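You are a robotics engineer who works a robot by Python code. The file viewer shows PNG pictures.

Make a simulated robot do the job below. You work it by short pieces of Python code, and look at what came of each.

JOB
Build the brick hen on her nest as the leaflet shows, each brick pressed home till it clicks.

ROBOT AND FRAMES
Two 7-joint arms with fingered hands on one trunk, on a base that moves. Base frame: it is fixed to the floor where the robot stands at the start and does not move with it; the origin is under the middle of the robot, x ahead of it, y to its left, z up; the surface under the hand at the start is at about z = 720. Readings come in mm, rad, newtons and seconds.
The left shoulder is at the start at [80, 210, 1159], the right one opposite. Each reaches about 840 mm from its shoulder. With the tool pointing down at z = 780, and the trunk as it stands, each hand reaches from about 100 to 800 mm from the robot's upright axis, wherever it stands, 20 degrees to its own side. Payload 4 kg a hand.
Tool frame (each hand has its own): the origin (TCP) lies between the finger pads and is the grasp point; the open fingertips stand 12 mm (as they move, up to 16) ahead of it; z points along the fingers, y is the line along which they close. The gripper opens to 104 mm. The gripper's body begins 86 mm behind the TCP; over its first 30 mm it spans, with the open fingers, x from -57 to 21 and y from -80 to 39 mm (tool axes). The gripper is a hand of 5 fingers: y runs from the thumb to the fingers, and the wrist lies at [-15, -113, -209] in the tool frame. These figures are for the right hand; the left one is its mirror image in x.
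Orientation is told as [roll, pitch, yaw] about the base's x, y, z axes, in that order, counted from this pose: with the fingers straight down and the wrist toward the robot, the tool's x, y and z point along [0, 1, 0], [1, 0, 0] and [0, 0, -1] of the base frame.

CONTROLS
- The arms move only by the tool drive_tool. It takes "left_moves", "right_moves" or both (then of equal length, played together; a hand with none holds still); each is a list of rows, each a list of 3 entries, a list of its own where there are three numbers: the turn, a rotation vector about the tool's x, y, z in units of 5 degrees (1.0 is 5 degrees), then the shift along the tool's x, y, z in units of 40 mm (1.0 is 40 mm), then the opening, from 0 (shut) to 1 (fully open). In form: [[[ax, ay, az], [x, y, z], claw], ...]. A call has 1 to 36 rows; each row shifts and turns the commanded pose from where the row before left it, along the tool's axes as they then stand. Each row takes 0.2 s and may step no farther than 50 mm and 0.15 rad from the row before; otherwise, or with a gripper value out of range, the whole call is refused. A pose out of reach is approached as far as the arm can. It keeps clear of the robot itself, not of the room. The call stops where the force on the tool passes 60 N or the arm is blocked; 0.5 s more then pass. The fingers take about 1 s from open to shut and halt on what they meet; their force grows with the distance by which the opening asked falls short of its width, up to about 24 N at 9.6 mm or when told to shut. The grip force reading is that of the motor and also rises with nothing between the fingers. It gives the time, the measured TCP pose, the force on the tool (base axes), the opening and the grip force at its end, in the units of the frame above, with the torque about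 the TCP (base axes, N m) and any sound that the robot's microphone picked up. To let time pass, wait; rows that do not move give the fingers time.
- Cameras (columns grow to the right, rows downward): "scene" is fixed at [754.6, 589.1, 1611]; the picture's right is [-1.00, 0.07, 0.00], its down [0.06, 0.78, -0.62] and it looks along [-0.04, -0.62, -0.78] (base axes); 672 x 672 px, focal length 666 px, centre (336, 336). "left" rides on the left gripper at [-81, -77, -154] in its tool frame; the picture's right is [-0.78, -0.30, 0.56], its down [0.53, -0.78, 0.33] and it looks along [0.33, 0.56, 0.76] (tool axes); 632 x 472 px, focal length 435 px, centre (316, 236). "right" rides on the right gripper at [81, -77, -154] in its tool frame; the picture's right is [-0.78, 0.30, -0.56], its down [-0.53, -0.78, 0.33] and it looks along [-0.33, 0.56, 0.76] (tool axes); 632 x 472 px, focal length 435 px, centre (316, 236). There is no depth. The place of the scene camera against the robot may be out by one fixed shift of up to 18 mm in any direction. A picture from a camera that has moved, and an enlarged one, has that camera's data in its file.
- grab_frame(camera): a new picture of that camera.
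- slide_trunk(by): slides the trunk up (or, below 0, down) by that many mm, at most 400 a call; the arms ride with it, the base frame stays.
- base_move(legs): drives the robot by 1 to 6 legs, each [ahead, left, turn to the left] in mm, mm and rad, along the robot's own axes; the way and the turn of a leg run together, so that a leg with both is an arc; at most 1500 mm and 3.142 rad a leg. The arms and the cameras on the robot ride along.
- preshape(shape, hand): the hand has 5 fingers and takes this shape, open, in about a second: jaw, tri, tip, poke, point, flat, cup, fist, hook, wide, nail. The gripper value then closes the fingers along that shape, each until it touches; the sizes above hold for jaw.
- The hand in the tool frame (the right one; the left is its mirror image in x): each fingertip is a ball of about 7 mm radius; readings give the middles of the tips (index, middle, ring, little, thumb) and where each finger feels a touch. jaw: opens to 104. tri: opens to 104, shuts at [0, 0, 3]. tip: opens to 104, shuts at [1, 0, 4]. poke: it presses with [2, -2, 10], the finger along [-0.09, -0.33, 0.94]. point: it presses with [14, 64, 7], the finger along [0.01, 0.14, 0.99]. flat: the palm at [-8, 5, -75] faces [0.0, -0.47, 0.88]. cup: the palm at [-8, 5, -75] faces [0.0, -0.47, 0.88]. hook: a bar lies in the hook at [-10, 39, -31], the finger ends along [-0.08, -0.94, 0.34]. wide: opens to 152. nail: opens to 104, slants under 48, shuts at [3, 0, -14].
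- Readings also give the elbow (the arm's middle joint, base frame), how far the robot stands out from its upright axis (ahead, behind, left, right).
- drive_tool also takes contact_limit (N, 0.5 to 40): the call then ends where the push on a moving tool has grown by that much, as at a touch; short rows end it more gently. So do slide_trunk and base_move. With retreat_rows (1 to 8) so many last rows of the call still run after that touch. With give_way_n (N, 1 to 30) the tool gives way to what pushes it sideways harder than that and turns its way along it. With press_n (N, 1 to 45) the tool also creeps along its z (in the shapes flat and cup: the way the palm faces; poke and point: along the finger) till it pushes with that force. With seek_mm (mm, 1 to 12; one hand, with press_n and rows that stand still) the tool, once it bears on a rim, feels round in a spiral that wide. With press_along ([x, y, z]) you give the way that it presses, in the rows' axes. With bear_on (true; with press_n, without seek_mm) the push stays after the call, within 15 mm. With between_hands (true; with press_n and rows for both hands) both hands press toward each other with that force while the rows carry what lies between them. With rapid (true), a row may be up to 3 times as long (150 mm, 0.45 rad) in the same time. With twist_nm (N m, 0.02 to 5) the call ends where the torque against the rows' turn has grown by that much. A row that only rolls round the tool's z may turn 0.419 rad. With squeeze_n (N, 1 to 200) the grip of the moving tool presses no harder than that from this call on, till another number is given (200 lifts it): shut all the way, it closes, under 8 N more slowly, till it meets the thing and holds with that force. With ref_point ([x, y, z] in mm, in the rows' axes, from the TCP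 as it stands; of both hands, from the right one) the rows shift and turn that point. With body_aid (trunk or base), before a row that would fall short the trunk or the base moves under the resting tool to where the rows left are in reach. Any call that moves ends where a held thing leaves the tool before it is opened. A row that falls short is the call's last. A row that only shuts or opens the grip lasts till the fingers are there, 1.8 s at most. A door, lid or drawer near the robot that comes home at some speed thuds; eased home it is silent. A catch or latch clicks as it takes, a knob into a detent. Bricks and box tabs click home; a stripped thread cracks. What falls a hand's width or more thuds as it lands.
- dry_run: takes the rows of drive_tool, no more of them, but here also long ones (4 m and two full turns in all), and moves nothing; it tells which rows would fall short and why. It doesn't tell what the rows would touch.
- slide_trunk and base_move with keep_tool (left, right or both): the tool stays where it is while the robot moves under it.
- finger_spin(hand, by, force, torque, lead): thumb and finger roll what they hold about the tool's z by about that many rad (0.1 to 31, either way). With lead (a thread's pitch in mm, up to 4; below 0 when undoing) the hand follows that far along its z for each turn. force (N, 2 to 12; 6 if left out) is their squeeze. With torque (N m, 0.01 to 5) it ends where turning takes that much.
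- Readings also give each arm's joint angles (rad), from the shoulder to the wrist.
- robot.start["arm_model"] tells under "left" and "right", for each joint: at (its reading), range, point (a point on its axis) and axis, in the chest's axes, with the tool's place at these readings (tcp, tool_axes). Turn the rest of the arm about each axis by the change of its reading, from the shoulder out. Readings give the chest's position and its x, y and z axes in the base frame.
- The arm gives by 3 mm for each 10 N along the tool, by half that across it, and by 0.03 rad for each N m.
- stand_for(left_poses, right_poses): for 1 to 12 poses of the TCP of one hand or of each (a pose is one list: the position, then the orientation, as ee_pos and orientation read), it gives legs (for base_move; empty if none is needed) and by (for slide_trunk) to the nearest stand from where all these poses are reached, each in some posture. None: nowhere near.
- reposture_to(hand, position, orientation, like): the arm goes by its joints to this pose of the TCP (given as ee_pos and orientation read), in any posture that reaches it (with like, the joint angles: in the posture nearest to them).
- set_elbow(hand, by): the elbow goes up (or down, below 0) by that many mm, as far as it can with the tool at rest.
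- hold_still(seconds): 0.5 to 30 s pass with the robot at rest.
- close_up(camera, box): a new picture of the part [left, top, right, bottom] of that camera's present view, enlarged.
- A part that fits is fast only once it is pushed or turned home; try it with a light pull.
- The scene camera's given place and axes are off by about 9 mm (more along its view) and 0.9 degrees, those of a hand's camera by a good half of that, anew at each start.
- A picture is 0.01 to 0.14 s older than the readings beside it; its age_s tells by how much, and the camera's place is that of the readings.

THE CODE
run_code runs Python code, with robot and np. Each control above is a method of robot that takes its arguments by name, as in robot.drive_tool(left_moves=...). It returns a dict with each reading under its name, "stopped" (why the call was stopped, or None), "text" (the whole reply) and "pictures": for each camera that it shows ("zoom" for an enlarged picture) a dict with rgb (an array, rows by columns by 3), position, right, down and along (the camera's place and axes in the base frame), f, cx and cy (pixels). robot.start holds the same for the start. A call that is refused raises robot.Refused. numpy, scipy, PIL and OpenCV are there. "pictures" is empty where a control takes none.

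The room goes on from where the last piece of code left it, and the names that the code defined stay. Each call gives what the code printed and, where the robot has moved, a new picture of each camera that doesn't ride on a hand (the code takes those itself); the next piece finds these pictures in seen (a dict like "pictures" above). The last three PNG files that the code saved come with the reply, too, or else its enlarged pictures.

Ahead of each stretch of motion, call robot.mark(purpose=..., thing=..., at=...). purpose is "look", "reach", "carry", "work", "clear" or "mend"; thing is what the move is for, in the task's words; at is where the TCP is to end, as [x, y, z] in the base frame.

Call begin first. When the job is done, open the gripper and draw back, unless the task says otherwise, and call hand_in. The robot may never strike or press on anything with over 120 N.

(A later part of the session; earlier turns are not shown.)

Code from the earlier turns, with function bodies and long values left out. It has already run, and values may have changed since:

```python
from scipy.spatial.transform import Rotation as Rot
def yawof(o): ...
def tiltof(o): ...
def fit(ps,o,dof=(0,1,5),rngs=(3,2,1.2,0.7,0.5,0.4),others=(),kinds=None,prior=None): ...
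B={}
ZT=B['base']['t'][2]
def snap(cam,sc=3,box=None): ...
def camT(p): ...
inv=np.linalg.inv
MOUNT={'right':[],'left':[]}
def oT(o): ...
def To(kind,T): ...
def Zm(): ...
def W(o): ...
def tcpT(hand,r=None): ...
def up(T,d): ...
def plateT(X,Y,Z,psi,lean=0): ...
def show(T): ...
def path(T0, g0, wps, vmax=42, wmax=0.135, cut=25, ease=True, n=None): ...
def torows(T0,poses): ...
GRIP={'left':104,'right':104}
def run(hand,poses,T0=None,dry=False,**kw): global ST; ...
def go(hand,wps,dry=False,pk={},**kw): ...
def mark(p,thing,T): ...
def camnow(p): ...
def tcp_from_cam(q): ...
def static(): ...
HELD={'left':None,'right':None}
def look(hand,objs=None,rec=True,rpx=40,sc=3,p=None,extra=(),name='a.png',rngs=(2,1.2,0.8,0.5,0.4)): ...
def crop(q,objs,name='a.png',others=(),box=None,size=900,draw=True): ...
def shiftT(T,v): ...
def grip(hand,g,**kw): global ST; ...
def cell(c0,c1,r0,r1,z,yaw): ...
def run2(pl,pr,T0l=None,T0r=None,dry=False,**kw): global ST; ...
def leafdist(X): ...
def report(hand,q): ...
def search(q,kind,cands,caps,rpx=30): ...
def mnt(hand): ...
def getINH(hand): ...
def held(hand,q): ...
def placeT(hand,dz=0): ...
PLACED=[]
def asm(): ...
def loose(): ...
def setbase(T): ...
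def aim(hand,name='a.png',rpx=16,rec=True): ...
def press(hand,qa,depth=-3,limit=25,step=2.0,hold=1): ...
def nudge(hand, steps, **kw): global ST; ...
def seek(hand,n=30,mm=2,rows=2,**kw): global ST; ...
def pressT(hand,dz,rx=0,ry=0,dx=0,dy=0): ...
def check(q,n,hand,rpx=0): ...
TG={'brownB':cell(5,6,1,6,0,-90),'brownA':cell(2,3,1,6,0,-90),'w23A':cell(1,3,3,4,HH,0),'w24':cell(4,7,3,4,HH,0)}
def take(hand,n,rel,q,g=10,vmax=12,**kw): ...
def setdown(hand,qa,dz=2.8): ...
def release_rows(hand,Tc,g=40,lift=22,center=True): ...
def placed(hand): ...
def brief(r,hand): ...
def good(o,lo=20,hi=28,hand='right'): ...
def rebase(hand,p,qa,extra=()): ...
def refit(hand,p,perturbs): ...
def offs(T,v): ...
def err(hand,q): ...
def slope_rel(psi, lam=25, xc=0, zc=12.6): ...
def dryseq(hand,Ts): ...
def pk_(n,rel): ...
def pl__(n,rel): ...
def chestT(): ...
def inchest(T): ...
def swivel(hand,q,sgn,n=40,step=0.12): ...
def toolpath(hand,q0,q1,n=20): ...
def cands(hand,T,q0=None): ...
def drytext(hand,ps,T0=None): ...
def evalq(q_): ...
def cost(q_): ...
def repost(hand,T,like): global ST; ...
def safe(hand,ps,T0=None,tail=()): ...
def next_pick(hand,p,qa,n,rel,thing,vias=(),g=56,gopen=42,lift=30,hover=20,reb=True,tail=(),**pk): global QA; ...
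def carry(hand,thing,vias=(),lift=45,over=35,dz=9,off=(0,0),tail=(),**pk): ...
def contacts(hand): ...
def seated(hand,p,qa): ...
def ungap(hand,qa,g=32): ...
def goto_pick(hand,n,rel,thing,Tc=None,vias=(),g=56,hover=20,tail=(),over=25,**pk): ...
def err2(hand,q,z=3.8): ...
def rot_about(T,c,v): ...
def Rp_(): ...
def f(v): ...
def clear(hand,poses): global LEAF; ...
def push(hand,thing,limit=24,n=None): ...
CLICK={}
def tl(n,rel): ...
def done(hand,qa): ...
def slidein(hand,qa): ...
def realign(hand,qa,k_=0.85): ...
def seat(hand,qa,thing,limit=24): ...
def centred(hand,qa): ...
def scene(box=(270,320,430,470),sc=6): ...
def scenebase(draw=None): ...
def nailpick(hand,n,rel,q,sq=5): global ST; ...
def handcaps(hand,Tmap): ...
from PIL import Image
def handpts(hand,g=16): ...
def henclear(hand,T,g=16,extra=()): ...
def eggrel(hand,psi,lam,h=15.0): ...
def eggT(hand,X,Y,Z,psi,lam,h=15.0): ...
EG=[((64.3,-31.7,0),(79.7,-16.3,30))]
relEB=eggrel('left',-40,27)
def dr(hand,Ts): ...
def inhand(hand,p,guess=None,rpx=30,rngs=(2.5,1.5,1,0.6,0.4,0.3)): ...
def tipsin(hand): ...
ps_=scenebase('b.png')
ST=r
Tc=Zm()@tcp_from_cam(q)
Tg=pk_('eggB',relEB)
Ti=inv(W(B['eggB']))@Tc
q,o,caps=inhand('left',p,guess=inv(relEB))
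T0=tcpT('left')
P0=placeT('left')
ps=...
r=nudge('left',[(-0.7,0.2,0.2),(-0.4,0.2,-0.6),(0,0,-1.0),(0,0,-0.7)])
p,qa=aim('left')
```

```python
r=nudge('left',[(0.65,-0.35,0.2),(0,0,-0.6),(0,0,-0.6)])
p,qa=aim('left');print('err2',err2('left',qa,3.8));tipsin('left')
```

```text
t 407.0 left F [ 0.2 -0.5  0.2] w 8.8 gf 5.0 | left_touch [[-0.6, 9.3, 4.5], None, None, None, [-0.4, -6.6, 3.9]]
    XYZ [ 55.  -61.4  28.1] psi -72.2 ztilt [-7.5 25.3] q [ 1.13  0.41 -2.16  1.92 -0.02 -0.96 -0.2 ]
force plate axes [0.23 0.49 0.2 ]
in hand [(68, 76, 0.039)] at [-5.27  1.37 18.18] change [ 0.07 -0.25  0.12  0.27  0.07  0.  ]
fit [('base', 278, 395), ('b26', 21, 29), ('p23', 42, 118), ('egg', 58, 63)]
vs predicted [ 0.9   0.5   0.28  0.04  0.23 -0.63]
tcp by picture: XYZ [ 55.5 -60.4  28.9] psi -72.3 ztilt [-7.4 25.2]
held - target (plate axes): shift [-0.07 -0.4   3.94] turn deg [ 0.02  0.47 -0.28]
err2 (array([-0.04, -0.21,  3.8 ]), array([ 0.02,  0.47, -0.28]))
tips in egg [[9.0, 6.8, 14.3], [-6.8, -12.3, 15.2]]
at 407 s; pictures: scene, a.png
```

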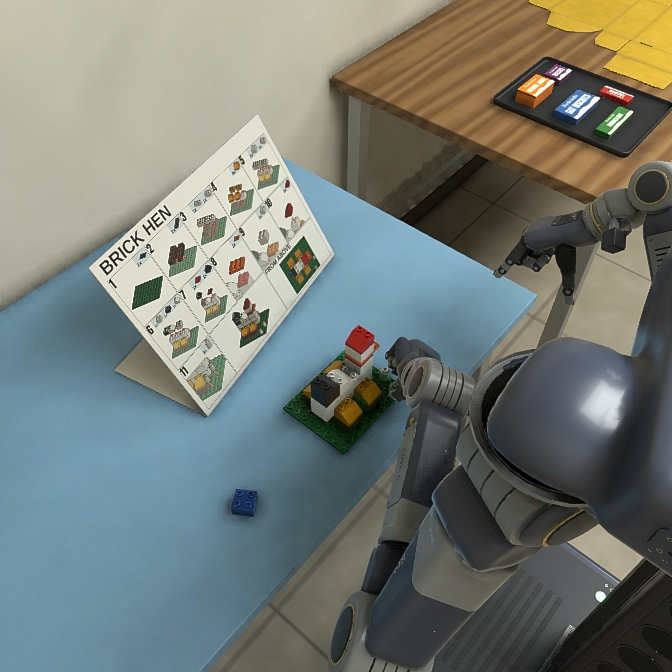

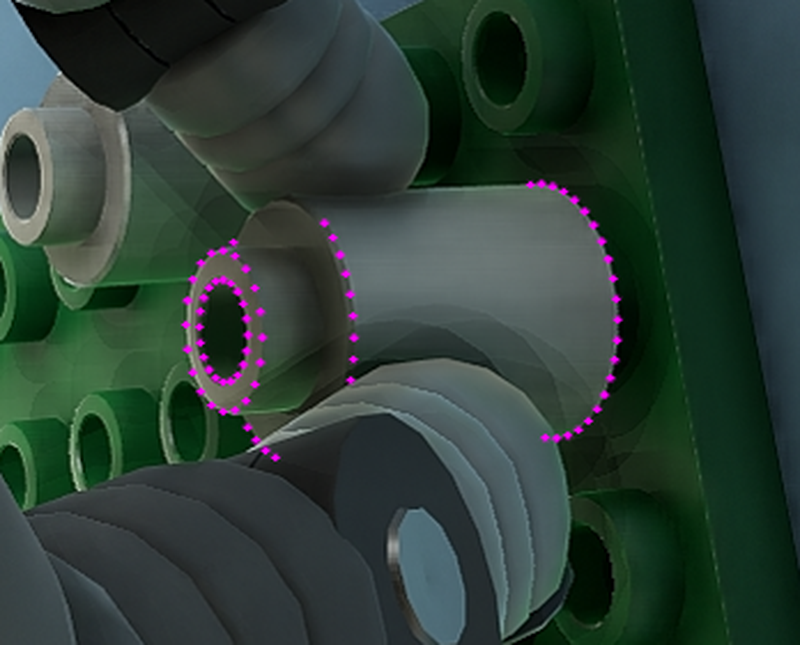

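```python
mark('work','press the egg home',placeT('left'))
r=nudge('left',[(0,0,-1.0)]*3+[(0,0,0)],contact_limit=11,squeeze_n=14);CLICK['eggB']=r.get('heard');print(r.get('heard'))
p,qa=aim('left');print('err2',err2('left',qa,3));tipsin('left')
```

```text
t 408.3 left F [-1.3 -0.3  2.9] w 8.4 gf 14.2 | left_touch [[1.6, 8.4, 4.9], None, None, None, [1.5, -6.1, 4.4]]
    XYZ [ 55.5 -62.2  27.7] psi -72.2 ztilt [-7.5 25.3] q [ 1.13  0.41 -2.16  1.91 -0.02 -0.95 -0.19]
force plate axes [ 1.11 -0.74  2.9 ]
None
in hand [(64, 72, 0.043)] at [-4.69  1.15 17.76] change [-0.4   0.    0.63 -1.41 -0.87 -0.01]
fit [('base', 257, 384), ('b26', 21, 26), ('p23', 52, 115), ('egg', 63, 72)]
vs predicted [ 0.16  0.43  0.06 -0.42 -0.22 -0.41]
tcp by picture: XYZ [ 55.9 -60.5  27.2] psi -72.2 ztilt [-7.4 25.3]
held - target (plate axes): shift [-0.04 -0.27  2.84] turn deg [-1.59  0.49 -0.21]
err2 (array([-0.07, -0.5 ,  3.  ]), array([-1.59,  0.49, -0.21]))
tips in egg [[9.7, 6.0, 14.3], [-5.6, -11.9, 15.0]]
at 408 s; pictures: scene, a.png
```

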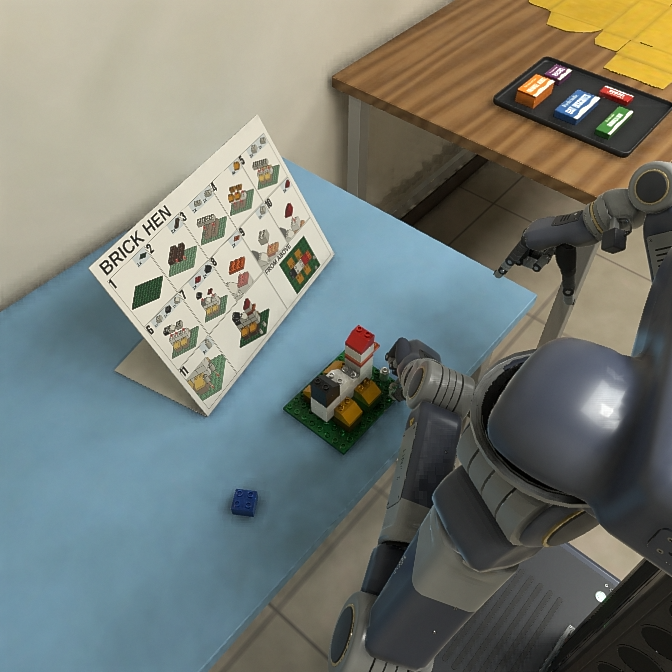

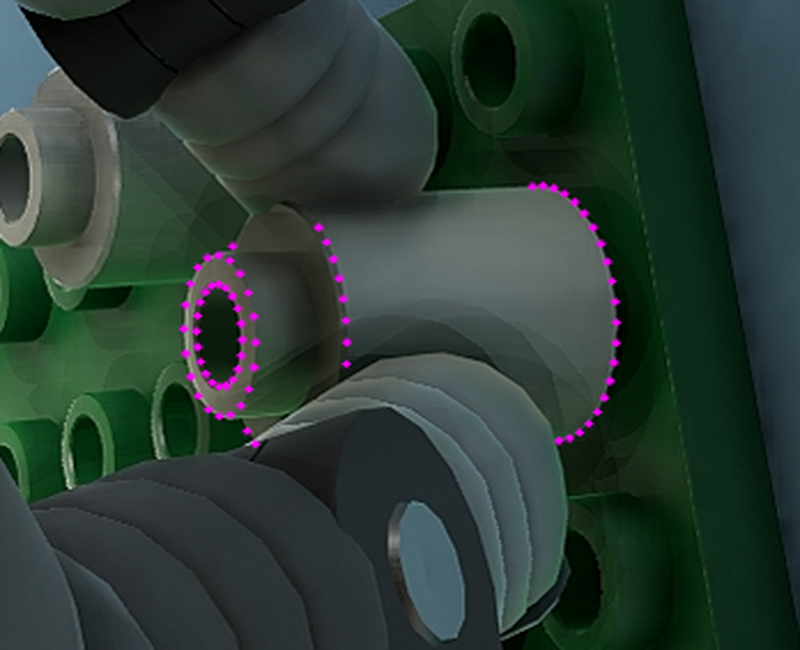

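```python
r=nudge('left',[(0,0,-2.0)]*4+[(0,0,0)],contact_limit=10);CLICK['eggB']=r.get('heard');print(r.get('heard'))
p,qa=aim('left');print('err2',err2('left',qa,0));tipsin('left')
```

```text
t 409.8 left F [-1.   1.2  3.5] w 8.2 gf 14.0 STOP: stopped in row 5 (left hand): the force on the tool changed by as much as was asked; the commanded pose now li | left_touch [[-1.6, 7.5, 5.8], None, None, None, [0.8, -6.3, 4.1]]
    XYZ [ 55.1 -60.8  24.8] psi -72.0 ztilt [-7.5 25.4] q [ 1.13  0.41 -2.17  1.91 -0.03 -0.94 -0.18]
force plate axes [-0.18 -1.55  3.5 ]
None
in hand [(68, 74, 0.041)] at [-4.59  0.63 18.03] change [-0.48 -0.28 -0.21 -1.7   2.92  0.1 ]
fit [('base', 249, 374), ('b26', 22, 24), ('p23', 56, 119), ('egg', 64, 72)]
vs predicted [ 0.59 -1.4  -1.07  0.05  0.01 -0.9 ]
tcp by picture: XYZ [ 56.4 -60.4  25.2] psi -71.9 ztilt [-7.5 25.3]
held - target (plate axes): shift [-0.08 -0.08  0.63] turn deg [-1.37  3.81  0.1 ]
err2 (array([0.03, 0.82, 0.  ]), array([-1.37,  3.81,  0.1 ]))
tips in egg [[10.3, 3.9, 13.3], [-5.9, -12.0, 14.6]]
at 410 s; pictures: scene, a.png
```

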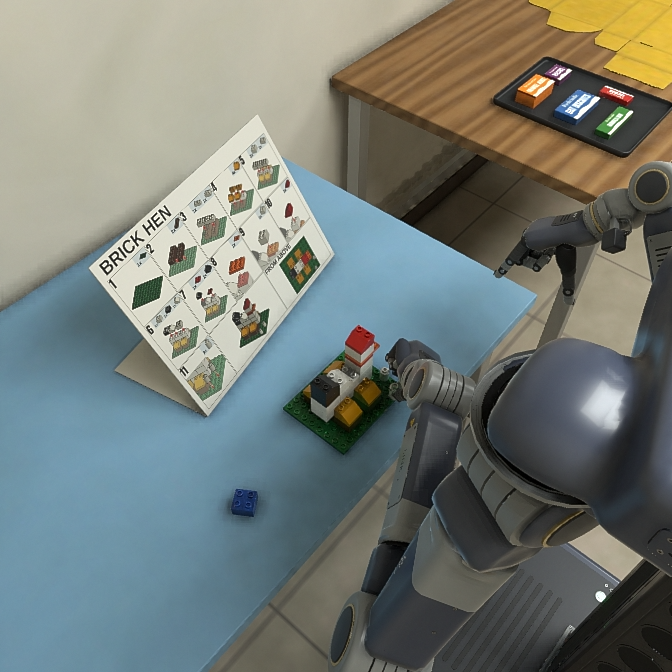

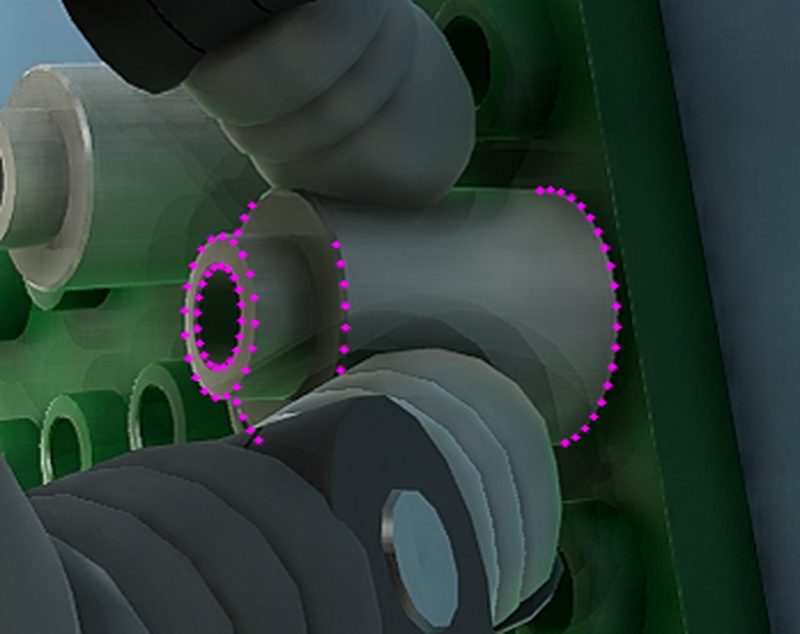

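```python
mark('mend','egg',placeT('left'))
GRIP['left']=24
r=nudge('left',[(0,0,1.0),(0,0,0.5),(0,0,0)]);print(r.get('heard'),r['left_fingertips'])
p=snap('left');_,qa=look('left',objs=asm(),p=p,extra=[held('left',qa)],rpx=24,rec=False)
caps=handcaps('left',tcp_from_cam(qa))
oe=fit(qa,To('egg',oT(B['base'])@up(TG['eggB'],0.5)),range(5),rngs=(2.5,1.5,1,0.6,0.4,0.3),others=caps)
e=inv(oT(B['base']))@oT(oe);print(oe['q'],e[:3,3]-TG['eggB'][:3,3],np.degrees(Rot.from_matrix(e[:3,:3]@TG['eggB'][:3,:3].T).as_rotvec()))
crop(qa,[oe],others=caps,size=800)
Ti=inv(oT(B['base']))@tcp_from_cam(qa);print([((Ti@np.r_[ST['left_fingertips'][i],1])[:3]-TG['eggB'][:3,3]).round(1) for i in (0,4)])
```

```text
t 410.9 left F [ 0.2  0.2 -1.5] w 26.4 gf 0.0
    XYZ [ 57.5 -60.9  25.2] psi -72.2 ztilt [-7.4 25.2] q [ 1.12  0.41 -2.17  1.9  -0.03 -0.94 -0.18]
force plate axes [-0.28  0.01 -1.5 ]
None [[-2.5, 20.6, 3.2], [8.0, -5.4, -52.1], [24.7, -5.9, -58.1], [35.9, -6.9, -66.2], [-0.3, -19.8, 3.2]]
fit [('base', 273, 422), ('p23', 45, 117), ('egg', 46, 72)]
vs predicted [ 0.57 -0.73  0.6  -0.51 -0.33 -0.2 ]
tcp by picture: XYZ [ 57.1 -60.   24.5] psi -72.0 ztilt [-7.5 25.3]
[(85, 93, 0.04)] [-0.05 -0.01  0.47] [-1.27  2.43  0.03]
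[array([21. ,  1.6, 14.4]), array([-18.1,  -9. ,  14.8])]
at 411 s; pictures: scene, a.png
```

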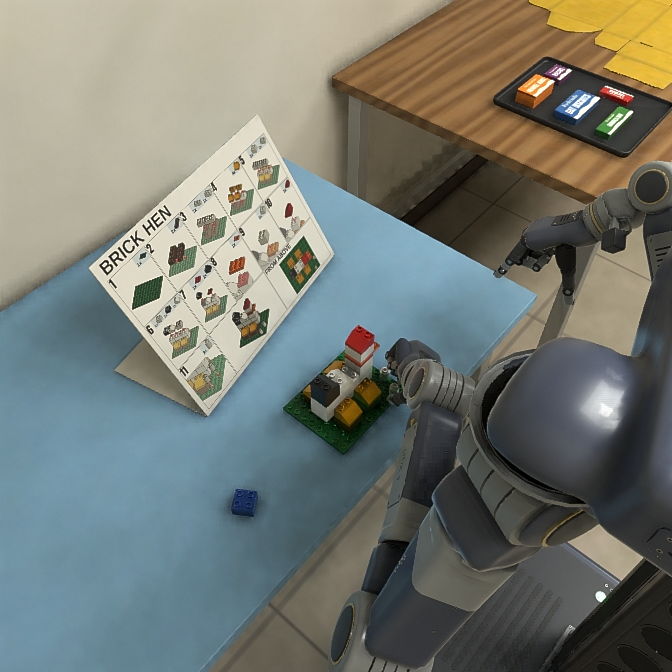

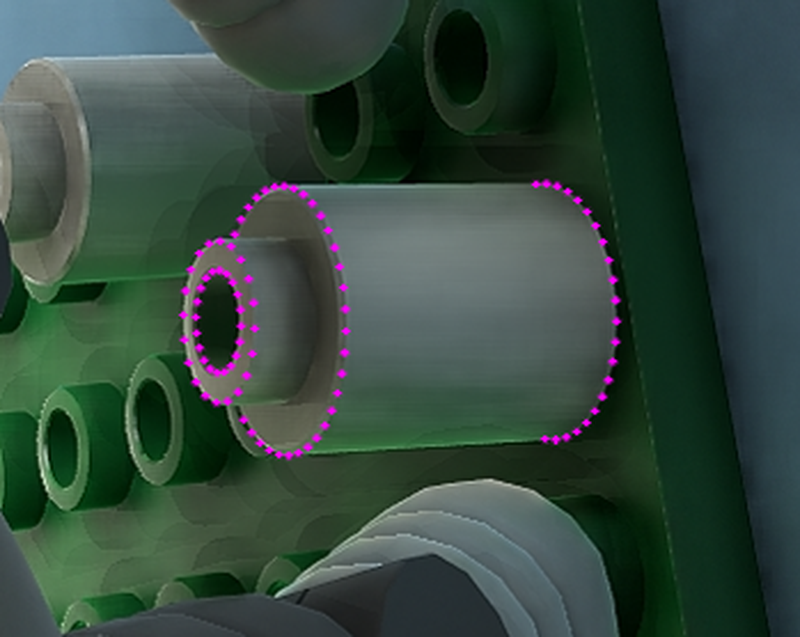

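```python
Tc=Zm()@tcp_from_cam(qa)
Ttop=eggT('left',56.3,-55.7,6.45,-72,27,h=35.0)
ps=[(offs(Tc,[0,0.5,7]),24),(offs(Tc,[-0.5,2,15]),24),(Ttop,20),(Ttop,0)]
for T,g in ps: print(show(T),henclear('left',T,g,extra=EG))
print(henclear('left',up(Ttop,-7),0,extra=EG))
assert min(henclear('left',T,g,extra=EG).min() for T,g in ps)>3
safe('left',ps,Tc);mark('mend','egg',up(Ttop,-4))
r=run('left',ps,T0=Tc);print(r['left_fingertips'])
p=snap('left');_,qa=look('left',objs=asm(),p=p,extra=[oe],rpx=24,rec=False)
caps=handcaps('left',tcp_from_cam(qa));crop(qa,[oe],others=caps,size=800)
Ti=inv(oT(B['base']))@tcp_from_cam(qa);print([((Ti@np.r_[ST['left_fingertips'][i],1])[:3]-TG['eggB'][:3,3]).round(1) for i in (0,4)])
```

```text
XYZ [ 57.1 -59.5  31.5] psi -72.0 ztilt [-7.5 25.3] [32. 62. 21. 13.  9. 45. 13.]
XYZ [ 56.6 -58.   39.5] psi -72.0 ztilt [-7.5 25.3] [36. 62. 19. 12.  7. 44. 13.]
XYZ [ 56.7 -56.8  44.9] psi -72.0 ztilt [-8.  24.7] [35. 63. 18. 12.  7. 46. 14.]
XYZ [ 56.7 -56.8  44.9] psi -72.0 ztilt [-8.  24.7] [33. 63. 18. 12. 12. 53. 17.]
[33. 60. 18. 10. 12. 52. 15.]
t 413.2 left F [-0.1 -0.5 -0.6] w 0.1 gf 14.2
    XYZ [ 57.  -58.3  44.9] psi -72.1 ztilt [-8.  24.6] q [ 1.07  0.38 -2.07  1.95  0.02 -1.04 -0.25]
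err tool [-1.35 -0.11 -0.7 ] [-0.01 -0.13  0.11]
[[-1.6, 6.1, 3.9], [9.0, -4.3, -48.0], [25.8, -7.4, -56.1], [36.1, -7.8, -61.9], [0.5, -4.9, 3.1]]
fit [('base', 343, 408), ('b26', 71, 75), ('slope', 50, 53), ('p23', 40, 115)]
vs predicted [-0.58 -0.84 -1.38  0.07  0.61 -0.7 ]
tcp by picture: XYZ [ 56.7 -57.6  46.1] psi -72.1 ztilt [-8.  24.7]
[array([ 6.4,  0.6, 35.4]), array([-4.5, -1.4, 37.1])]
at 413 s; pictures: scene, a.png
```

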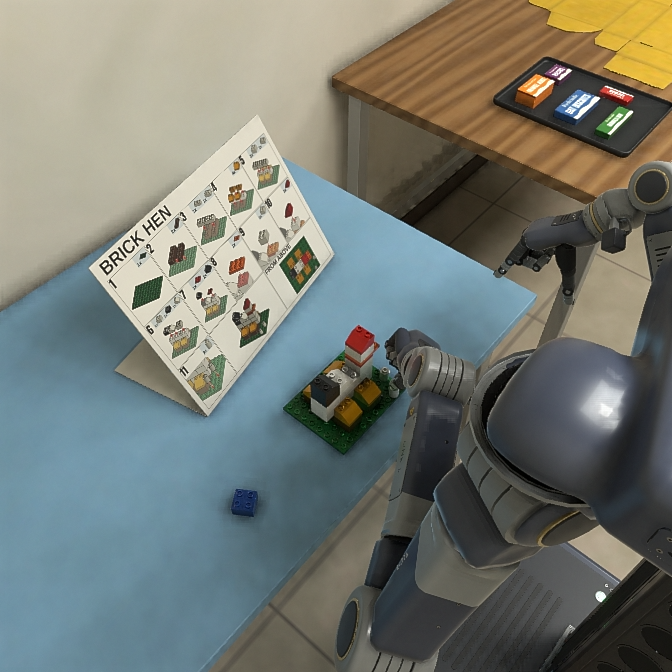

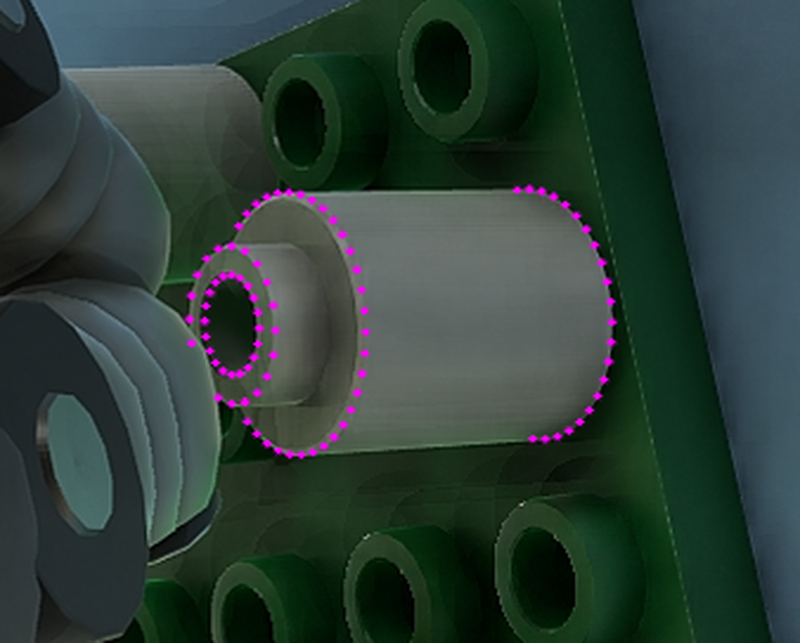

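```python
mark('work','press the egg home',up(Ttop,-5))
r=nudge('left',[(-0.4,0.6,-2.5),(-0.1,0.1,-2.0),(-0.3,0,-2.0),(-0.3,0,-2.0),(0,0,-2.0),(0,0,-2.0),(0,0,-2.0),(0,0,0)],contact_limit=14);CLICK['eggB']=r.get('heard');print(r.get('heard'),r['left_fingertips'])
def eggcheck():
    global p,qa,oe
    p=snap('left');_,qa=look('left',objs=asm(),p=p,extra=[oe],rpx=24,rec=False)
    caps=handcaps('left',tcp_from_cam(qa))
    oe=fit(qa,To('egg',oT(B['base'])@up(TG['eggB'],0.2)),range(5),rngs=(2.5,1.5,1,0.6,0.4,0.3),others=caps)
    e=inv(oT(B['base']))@oT(oe);print(oe['q'],e[:3,3]-TG['eggB'][:3,3],np.degrees(Rot.from_matrix(e[:3,:3]@TG['eggB'][:3,:3].T).as_rotvec()))
    crop(qa,[oe],others=caps,size=800)
    Ti=inv(oT(B['base']))@tcp_from_cam(qa);print([((Ti@np.r_[ST['left_fingertips'][i],1])[:3]-TG['eggB'][:3,3]).round(1) for i in (0,4)])
eggcheck()
```

```text
t 415.4 left F [0.3 0.4 3.2] w 0.1 gf 13.6 STOP: stopped in row 8 (left hand): the force on the tool changed by as much as was asked; the commanded pose now li | heard click
    XYZ [ 56.  -55.6  40.2] psi -72.3 ztilt [-7.5 25.3] q [ 1.08  0.4  -2.09  1.93  0.01 -0.99 -0.23]
force plate axes [-0.5  -0.06  3.2 ]
click [[-2.3, 3.7, 3.8], [8.8, -3.2, -57.6], [24.8, -3.6, -66.9], [36.8, -5.1, -71.3], [2.9, -3.5, 2.6]]
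fit [('base', 324, 395), ('b26', 69, 75), ('slope', 46, 49), ('p23', 24, 114)]
vs predicted [ 0.75 -0.28 -0.48  0.46  0.45 -0.91]
tcp by picture: XYZ [ 56.6 -55.9  39.5] psi -72.3 ztilt [-7.4 25.2]
[(46, 65, 0.054)] [ 0.02  0.62 -0.73] [-2.13 -0.02 -0.  ]
[array([ 4.3,  1. , 28.7]), array([-3.8,  2.7, 32. ])]
at 415 s; pictures: scene, a.png
```

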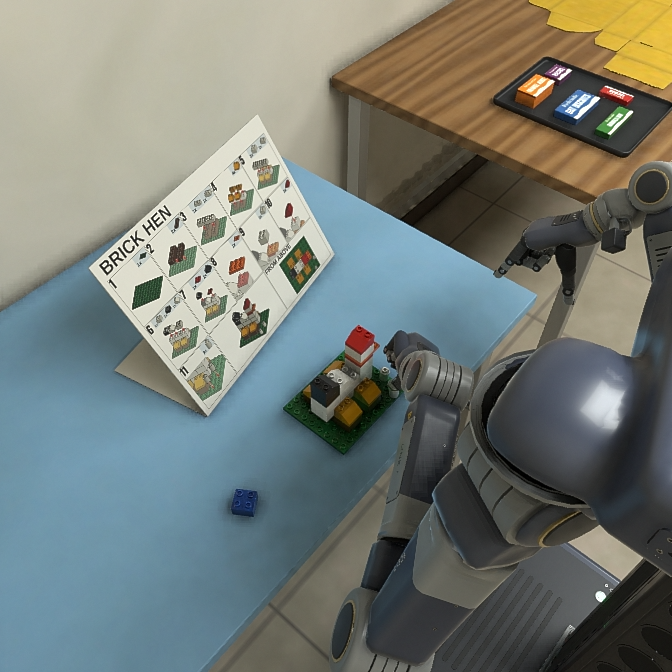

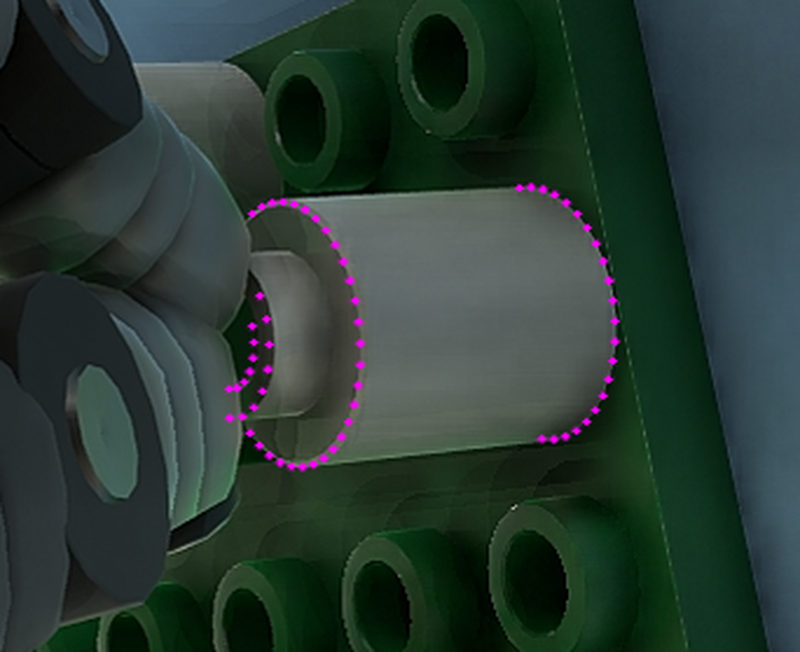

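```python
Tc=Zm()@tcp_from_cam(qa);Tp=plateT(-290,-125,140,-45,-12)
ps=[(offs(Tc,[0,-0.5,4]),0)]+path(offs(Tc,[0,-0.5,4]),0,[(offs(Tc,[0,-18,24]),5),(offs(Tc,[-50,-70,55]),50),(Tp,104)],cut=16)
print([henclear('left',T,g,extra=EG).min() for T,g in ps]);assert min(henclear('left',T,g,extra=EG).min() for T,g in ps)>6
safe('left',ps,Tc);placed('left');mark('clear','egg',Tp)
r=run('left',ps,T0=Tc,squeeze_n=200);print(r.get('heard'))
ps_=scenebase('b.png')
for n in PLACED:
    try:
        o=fit(ps_,dict(B[n]),(2,3,4),rngs=(1.5,1,0.6,0.4),others=[x for x in asm() if x is not B[n]]);e=inv(oT(B['base']))@oT(o)
        print(n,CLICK.get(n),o['q'],'dz',round(e[2,3]-TG[n][2,3],2),'tilt',np.degrees(Rot.from_matrix(e[:3,:3]@TG[n][:3,:3].T).as_rotvec())[:2].round(1))
    except Exception as ex: print(n,CLICK.get(n),'hidden')
o=fit(ps_,dict(B['blue']),(0,1,5),rngs=(1.5,1,0.6,0.4));print('blue',o['q'],o['t']-B['blue']['t'])
```

```text
[np.float64(11.0), np.float64(19.0), np.float64(43.0), np.float64(65.0), np.float64(72.0), np.float64(73.0), np.float64(76.0), np.float64(82.0), np.float64(94.0), np.float64(117.0), np.float64(147.0), np.float64(170.0), np.float64(180.0)]
Traceback (most recent call last):
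  File "code155", line 4, in <module>
    safe('left',ps,Tc);placed('left');mark('clear','egg',Tp)
    ~~~~^^^^^^^^^^^^^^
  File "code60", line 4, in safe
    assert t.startswith('every row is in reach'),t
           ~~~~~~~~~~~~^^^^^^^^^^^^^^^^^^^^^^^^^
AssertionError: left hand would fall short: row 11, 12, 13 (row 11: the arm would meet the robot's body; short by 18.0 mm and 0.035 rad; another posture of the arm reaches the last pose; with body_aid the robot looks for a place from which the rows are in reach)
at 415 s; pictures: scene
```

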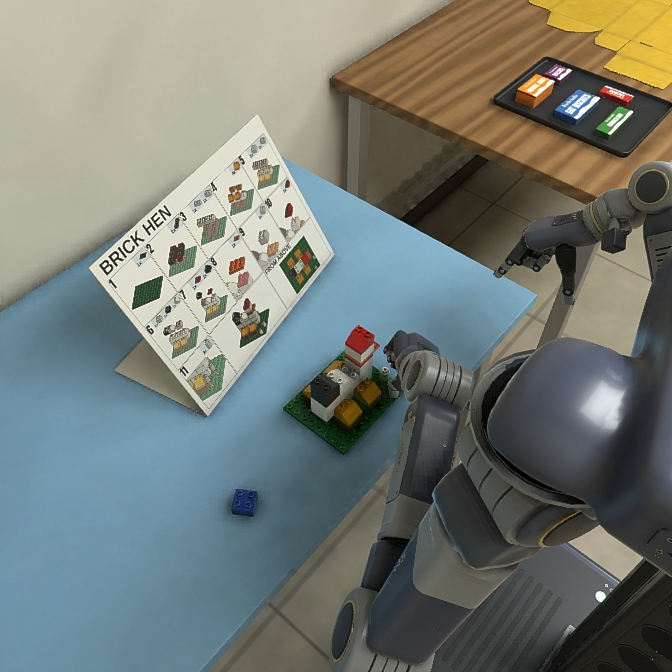

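```python
for Tp in [plateT(-290,-85,110,-50,-15),plateT(-300,-70,100,-50,-10),plateT(-280,-60,110,-55,0),plateT(-320,-88,80,-45,-25)]:
    ps=[(offs(Tc,[0,-0.5,4]),0)]+path(offs(Tc,[0,-0.5,4]),0,[(offs(Tc,[0,-18,24]),5),(offs(Tc,[-55,-62,45]),45),(Tp,104)],cut=16)
    cl=min(henclear('left',T,g,extra=EG).min() for T,g in ps[1:]);t=drytext('left',ps,Tc);print(cl,t[:90])
    if cl>12 and t.startswith('every row is in reach'): break
else: raise SystemExit
placed('left');mark('clear','egg',Tp)
r=run('left',ps,T0=Tc,squeeze_n=200);print(r.get('heard'))
ps_=scenebase('b.png')
for n in PLACED:
    try:
        o=fit(ps_,dict(B[n]),(2,3,4),rngs=(1.5,1,0.6,0.4),others=[x for x in asm() if x is not B[n]]);e=inv(oT(B['base']))@oT(o)
        print(n,CLICK.get(n),o['q'],'dz',round(e[2,3]-TG[n][2,3],2),'tilt',np.degrees(Rot.from_matrix(e[:3,:3]@TG[n][:3,:3].T).as_rotvec())[:2].round(1))
    except Exception as ex: print(n,CLICK.get(n),'hidden')
o=fit(ps_,dict(B['blue']),(0,1,5),rngs=(1.5,1,0.6,0.4));print('blue',o['q'],o['t']-B['blue']['t'])
```

```text
20.0 every row is in reach
t 419.3 left F [ 0.6  0.2 -0.6] w 94.5 gf 0.0
    XYZ [-290.5  -87.2  109.6] psi -50.1 ztilt [-9.7 11.4] q [ 1.71  1.76 -2.3   2.11  1.68 -0.17 -0.84]
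err tool [-1.39 -1.79  0.04] [0.07 0.12 0.13]
None
scene: plate moved [-0.28 -0.06  0.    0.    0.   -0.13] [(1012, 1110, 0.031)] from start [ 5.53 -6.9   0.  ] -0.269620965755081
brownB None [(75, 78, 0.033)] dz -0.41 tilt [-0.5  0.6]
brownA None [(106, 114, 0.055)] dz -0.09 tilt [-0.2  0.4]
w23A None [(66, 84, 0.072)] dz -0.3 tilt [0.  0.3]
w24 None [(27, 48, 0.093)] dz -0.04 tilt [ 0.3 -0.2]
yelA None [(68, 83, 0.068)] dz 0.29 tilt [ 0.1 -0.1]
yelC None [(29, 32, 0.058)] dz 0.48 tilt [-0.9 -0.3]
yelB None [(169, 214, 0.076)] dz 0.05 tilt [0.  0.2]
yelD click [(191, 214, 0.052)] dz 0.02 tilt [-0.1  0.3]
w23B click [(141, 170, 0.064)] dz 0.31 tilt [ 0.4 -0.4]
w22B click [(47, 70, 0.101)] dz -1.95 tilt [-3.4  3.3]
w22C click [(47, 68, 0.057)] dz -0.91 tilt [-0.7  0.1]
black click [(54, 73, 0.086)] dz 0.13 tilt [-0.8  1.5]
w22D click [(50, 78, 0.12)] dz -1.13 tilt [-2.4  2.3]
whsl click [(145, 179, 0.061)] dz 0.35 tilt [ 0.2 -0.1]
blsl click [(180, 222, 0.053)] dz 0.55 tilt [ 0.2 -0.1]
redpl click [(61, 73, 0.084)] dz 0.42 tilt [-0.8 -0.1]
orange click [(72, 109, 0.078)] dz 0.29 tilt [-1.  -0.4]
w22A click [(72, 81, 0.087)] dz -0.12 tilt [-1.1  1. ]
redsl click [(175, 214, 0.061)] dz 0.18 tilt [-0.1  0.2]
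eggA click [(89, 99, 0.036)] dz 0.13 tilt [ 0.1 -0.2]
eggB click [(91, 101, 0.04)] dz 0.04 tilt [ 0.  -0.2]
blue [(0, 0, None)] [0. 0. 0.]
at 420 s; pictures: scene, b.png
```

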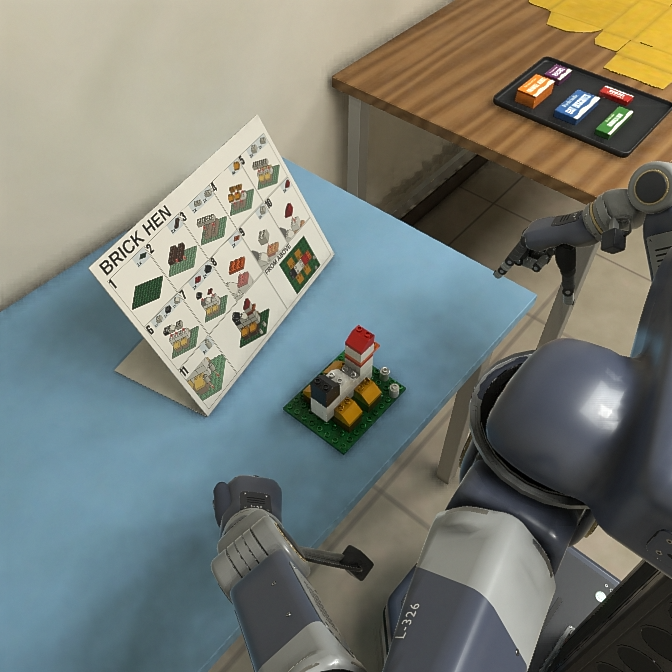

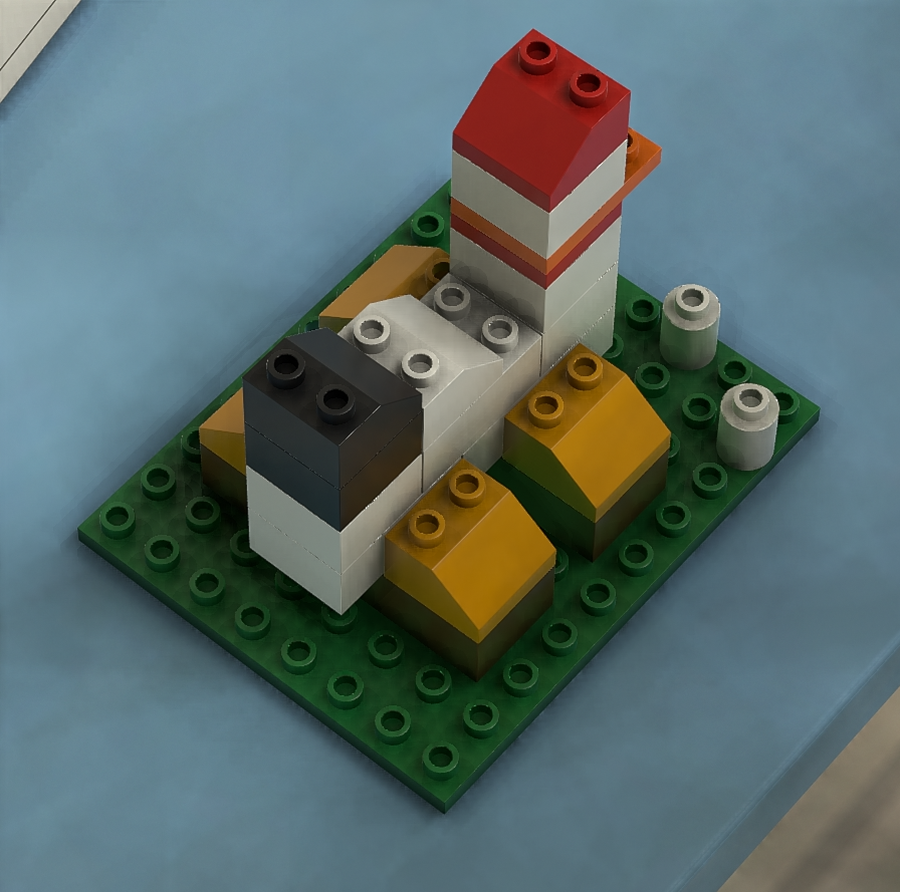

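```python
z=robot.close_up(camera='scene',box=[205,270,300,365])['pictures']['zoom']['rgb'];Image.fromarray(z).save('z1.png')
pl_=snap('left');im=pl_['rgb'];Image.fromarray(im).resize((1264,944)).save('z2.png')
_,ql=look('left',objs=asm()+[B['blue']],p=pl_,rec=False)
o=fit(ql,dict(B['blue']),(0,1,5),rngs=(1.5,1,0.6,0.4));print('blue',o['q'],o['t']-B['blue']['t'],yawof(o)-yawof(B['blue']))
pr_=snap('right');Image.fromarray(pr_['rgb']).resize((1264,944)).save('z3.png')
```

```text
fit [('base', 434, 460), ('b26', 31, 39), ('b23', 25, 25), ('b22', 264, 279)]
vs predicted [-0.42  0.35 -0.07  0.23 -0.38  0.39]
tcp by picture: XYZ [-289.6  -86.1  110.2] psi -50.1 ztilt [-9.7 11.4]
blue [(264, 279, 0.039)] [-0. -0.  0.] -0.09190615818212677
at 451 s; pictures: z1.png, z2.png, z3.png
```

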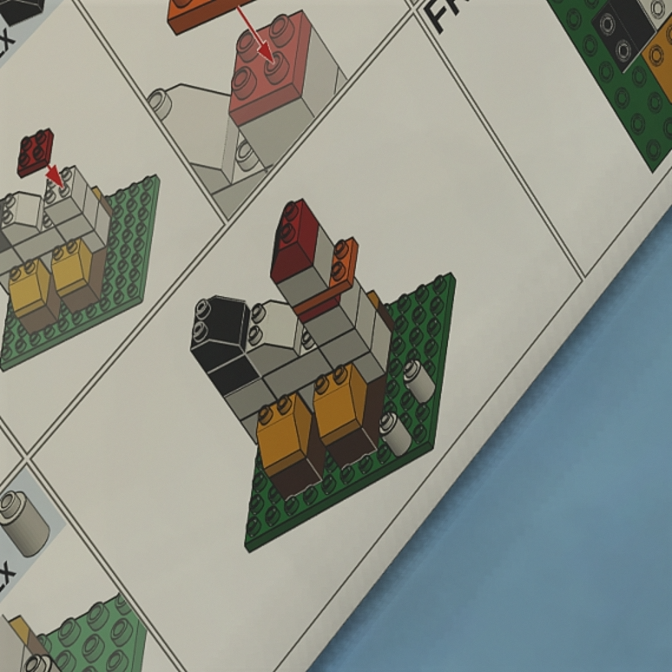

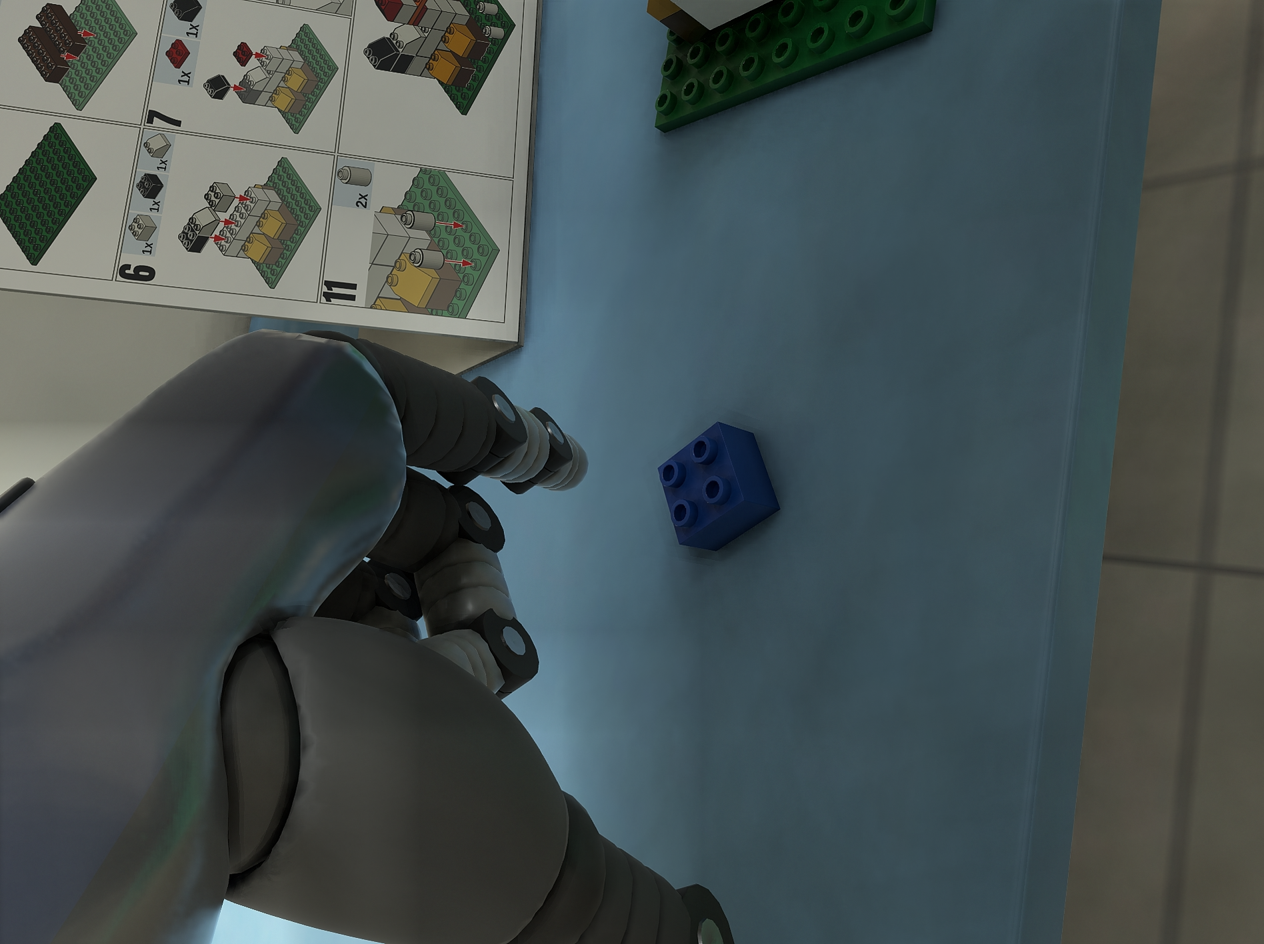

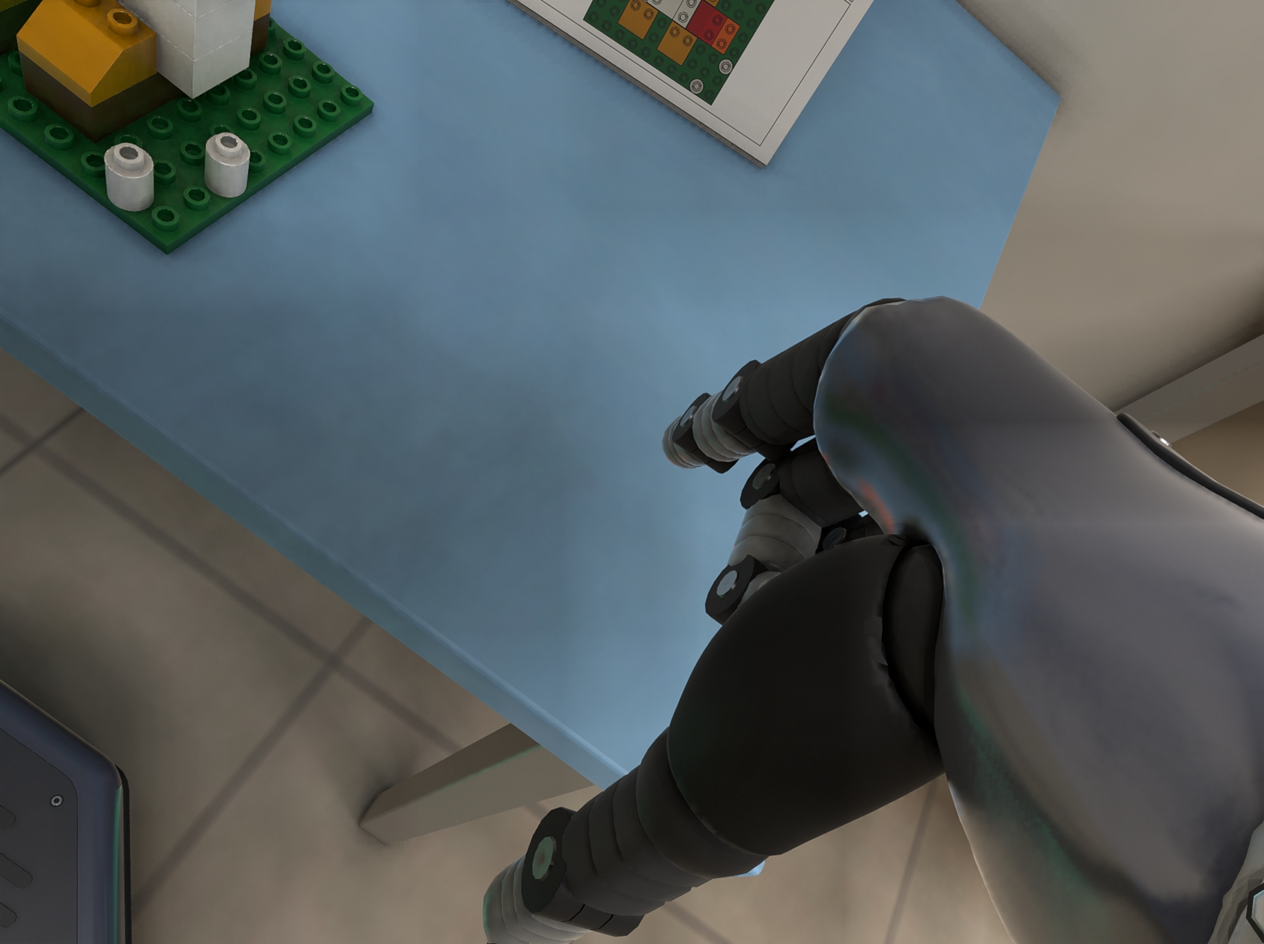

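Request:
hand_in()

```text
Handed in.
```

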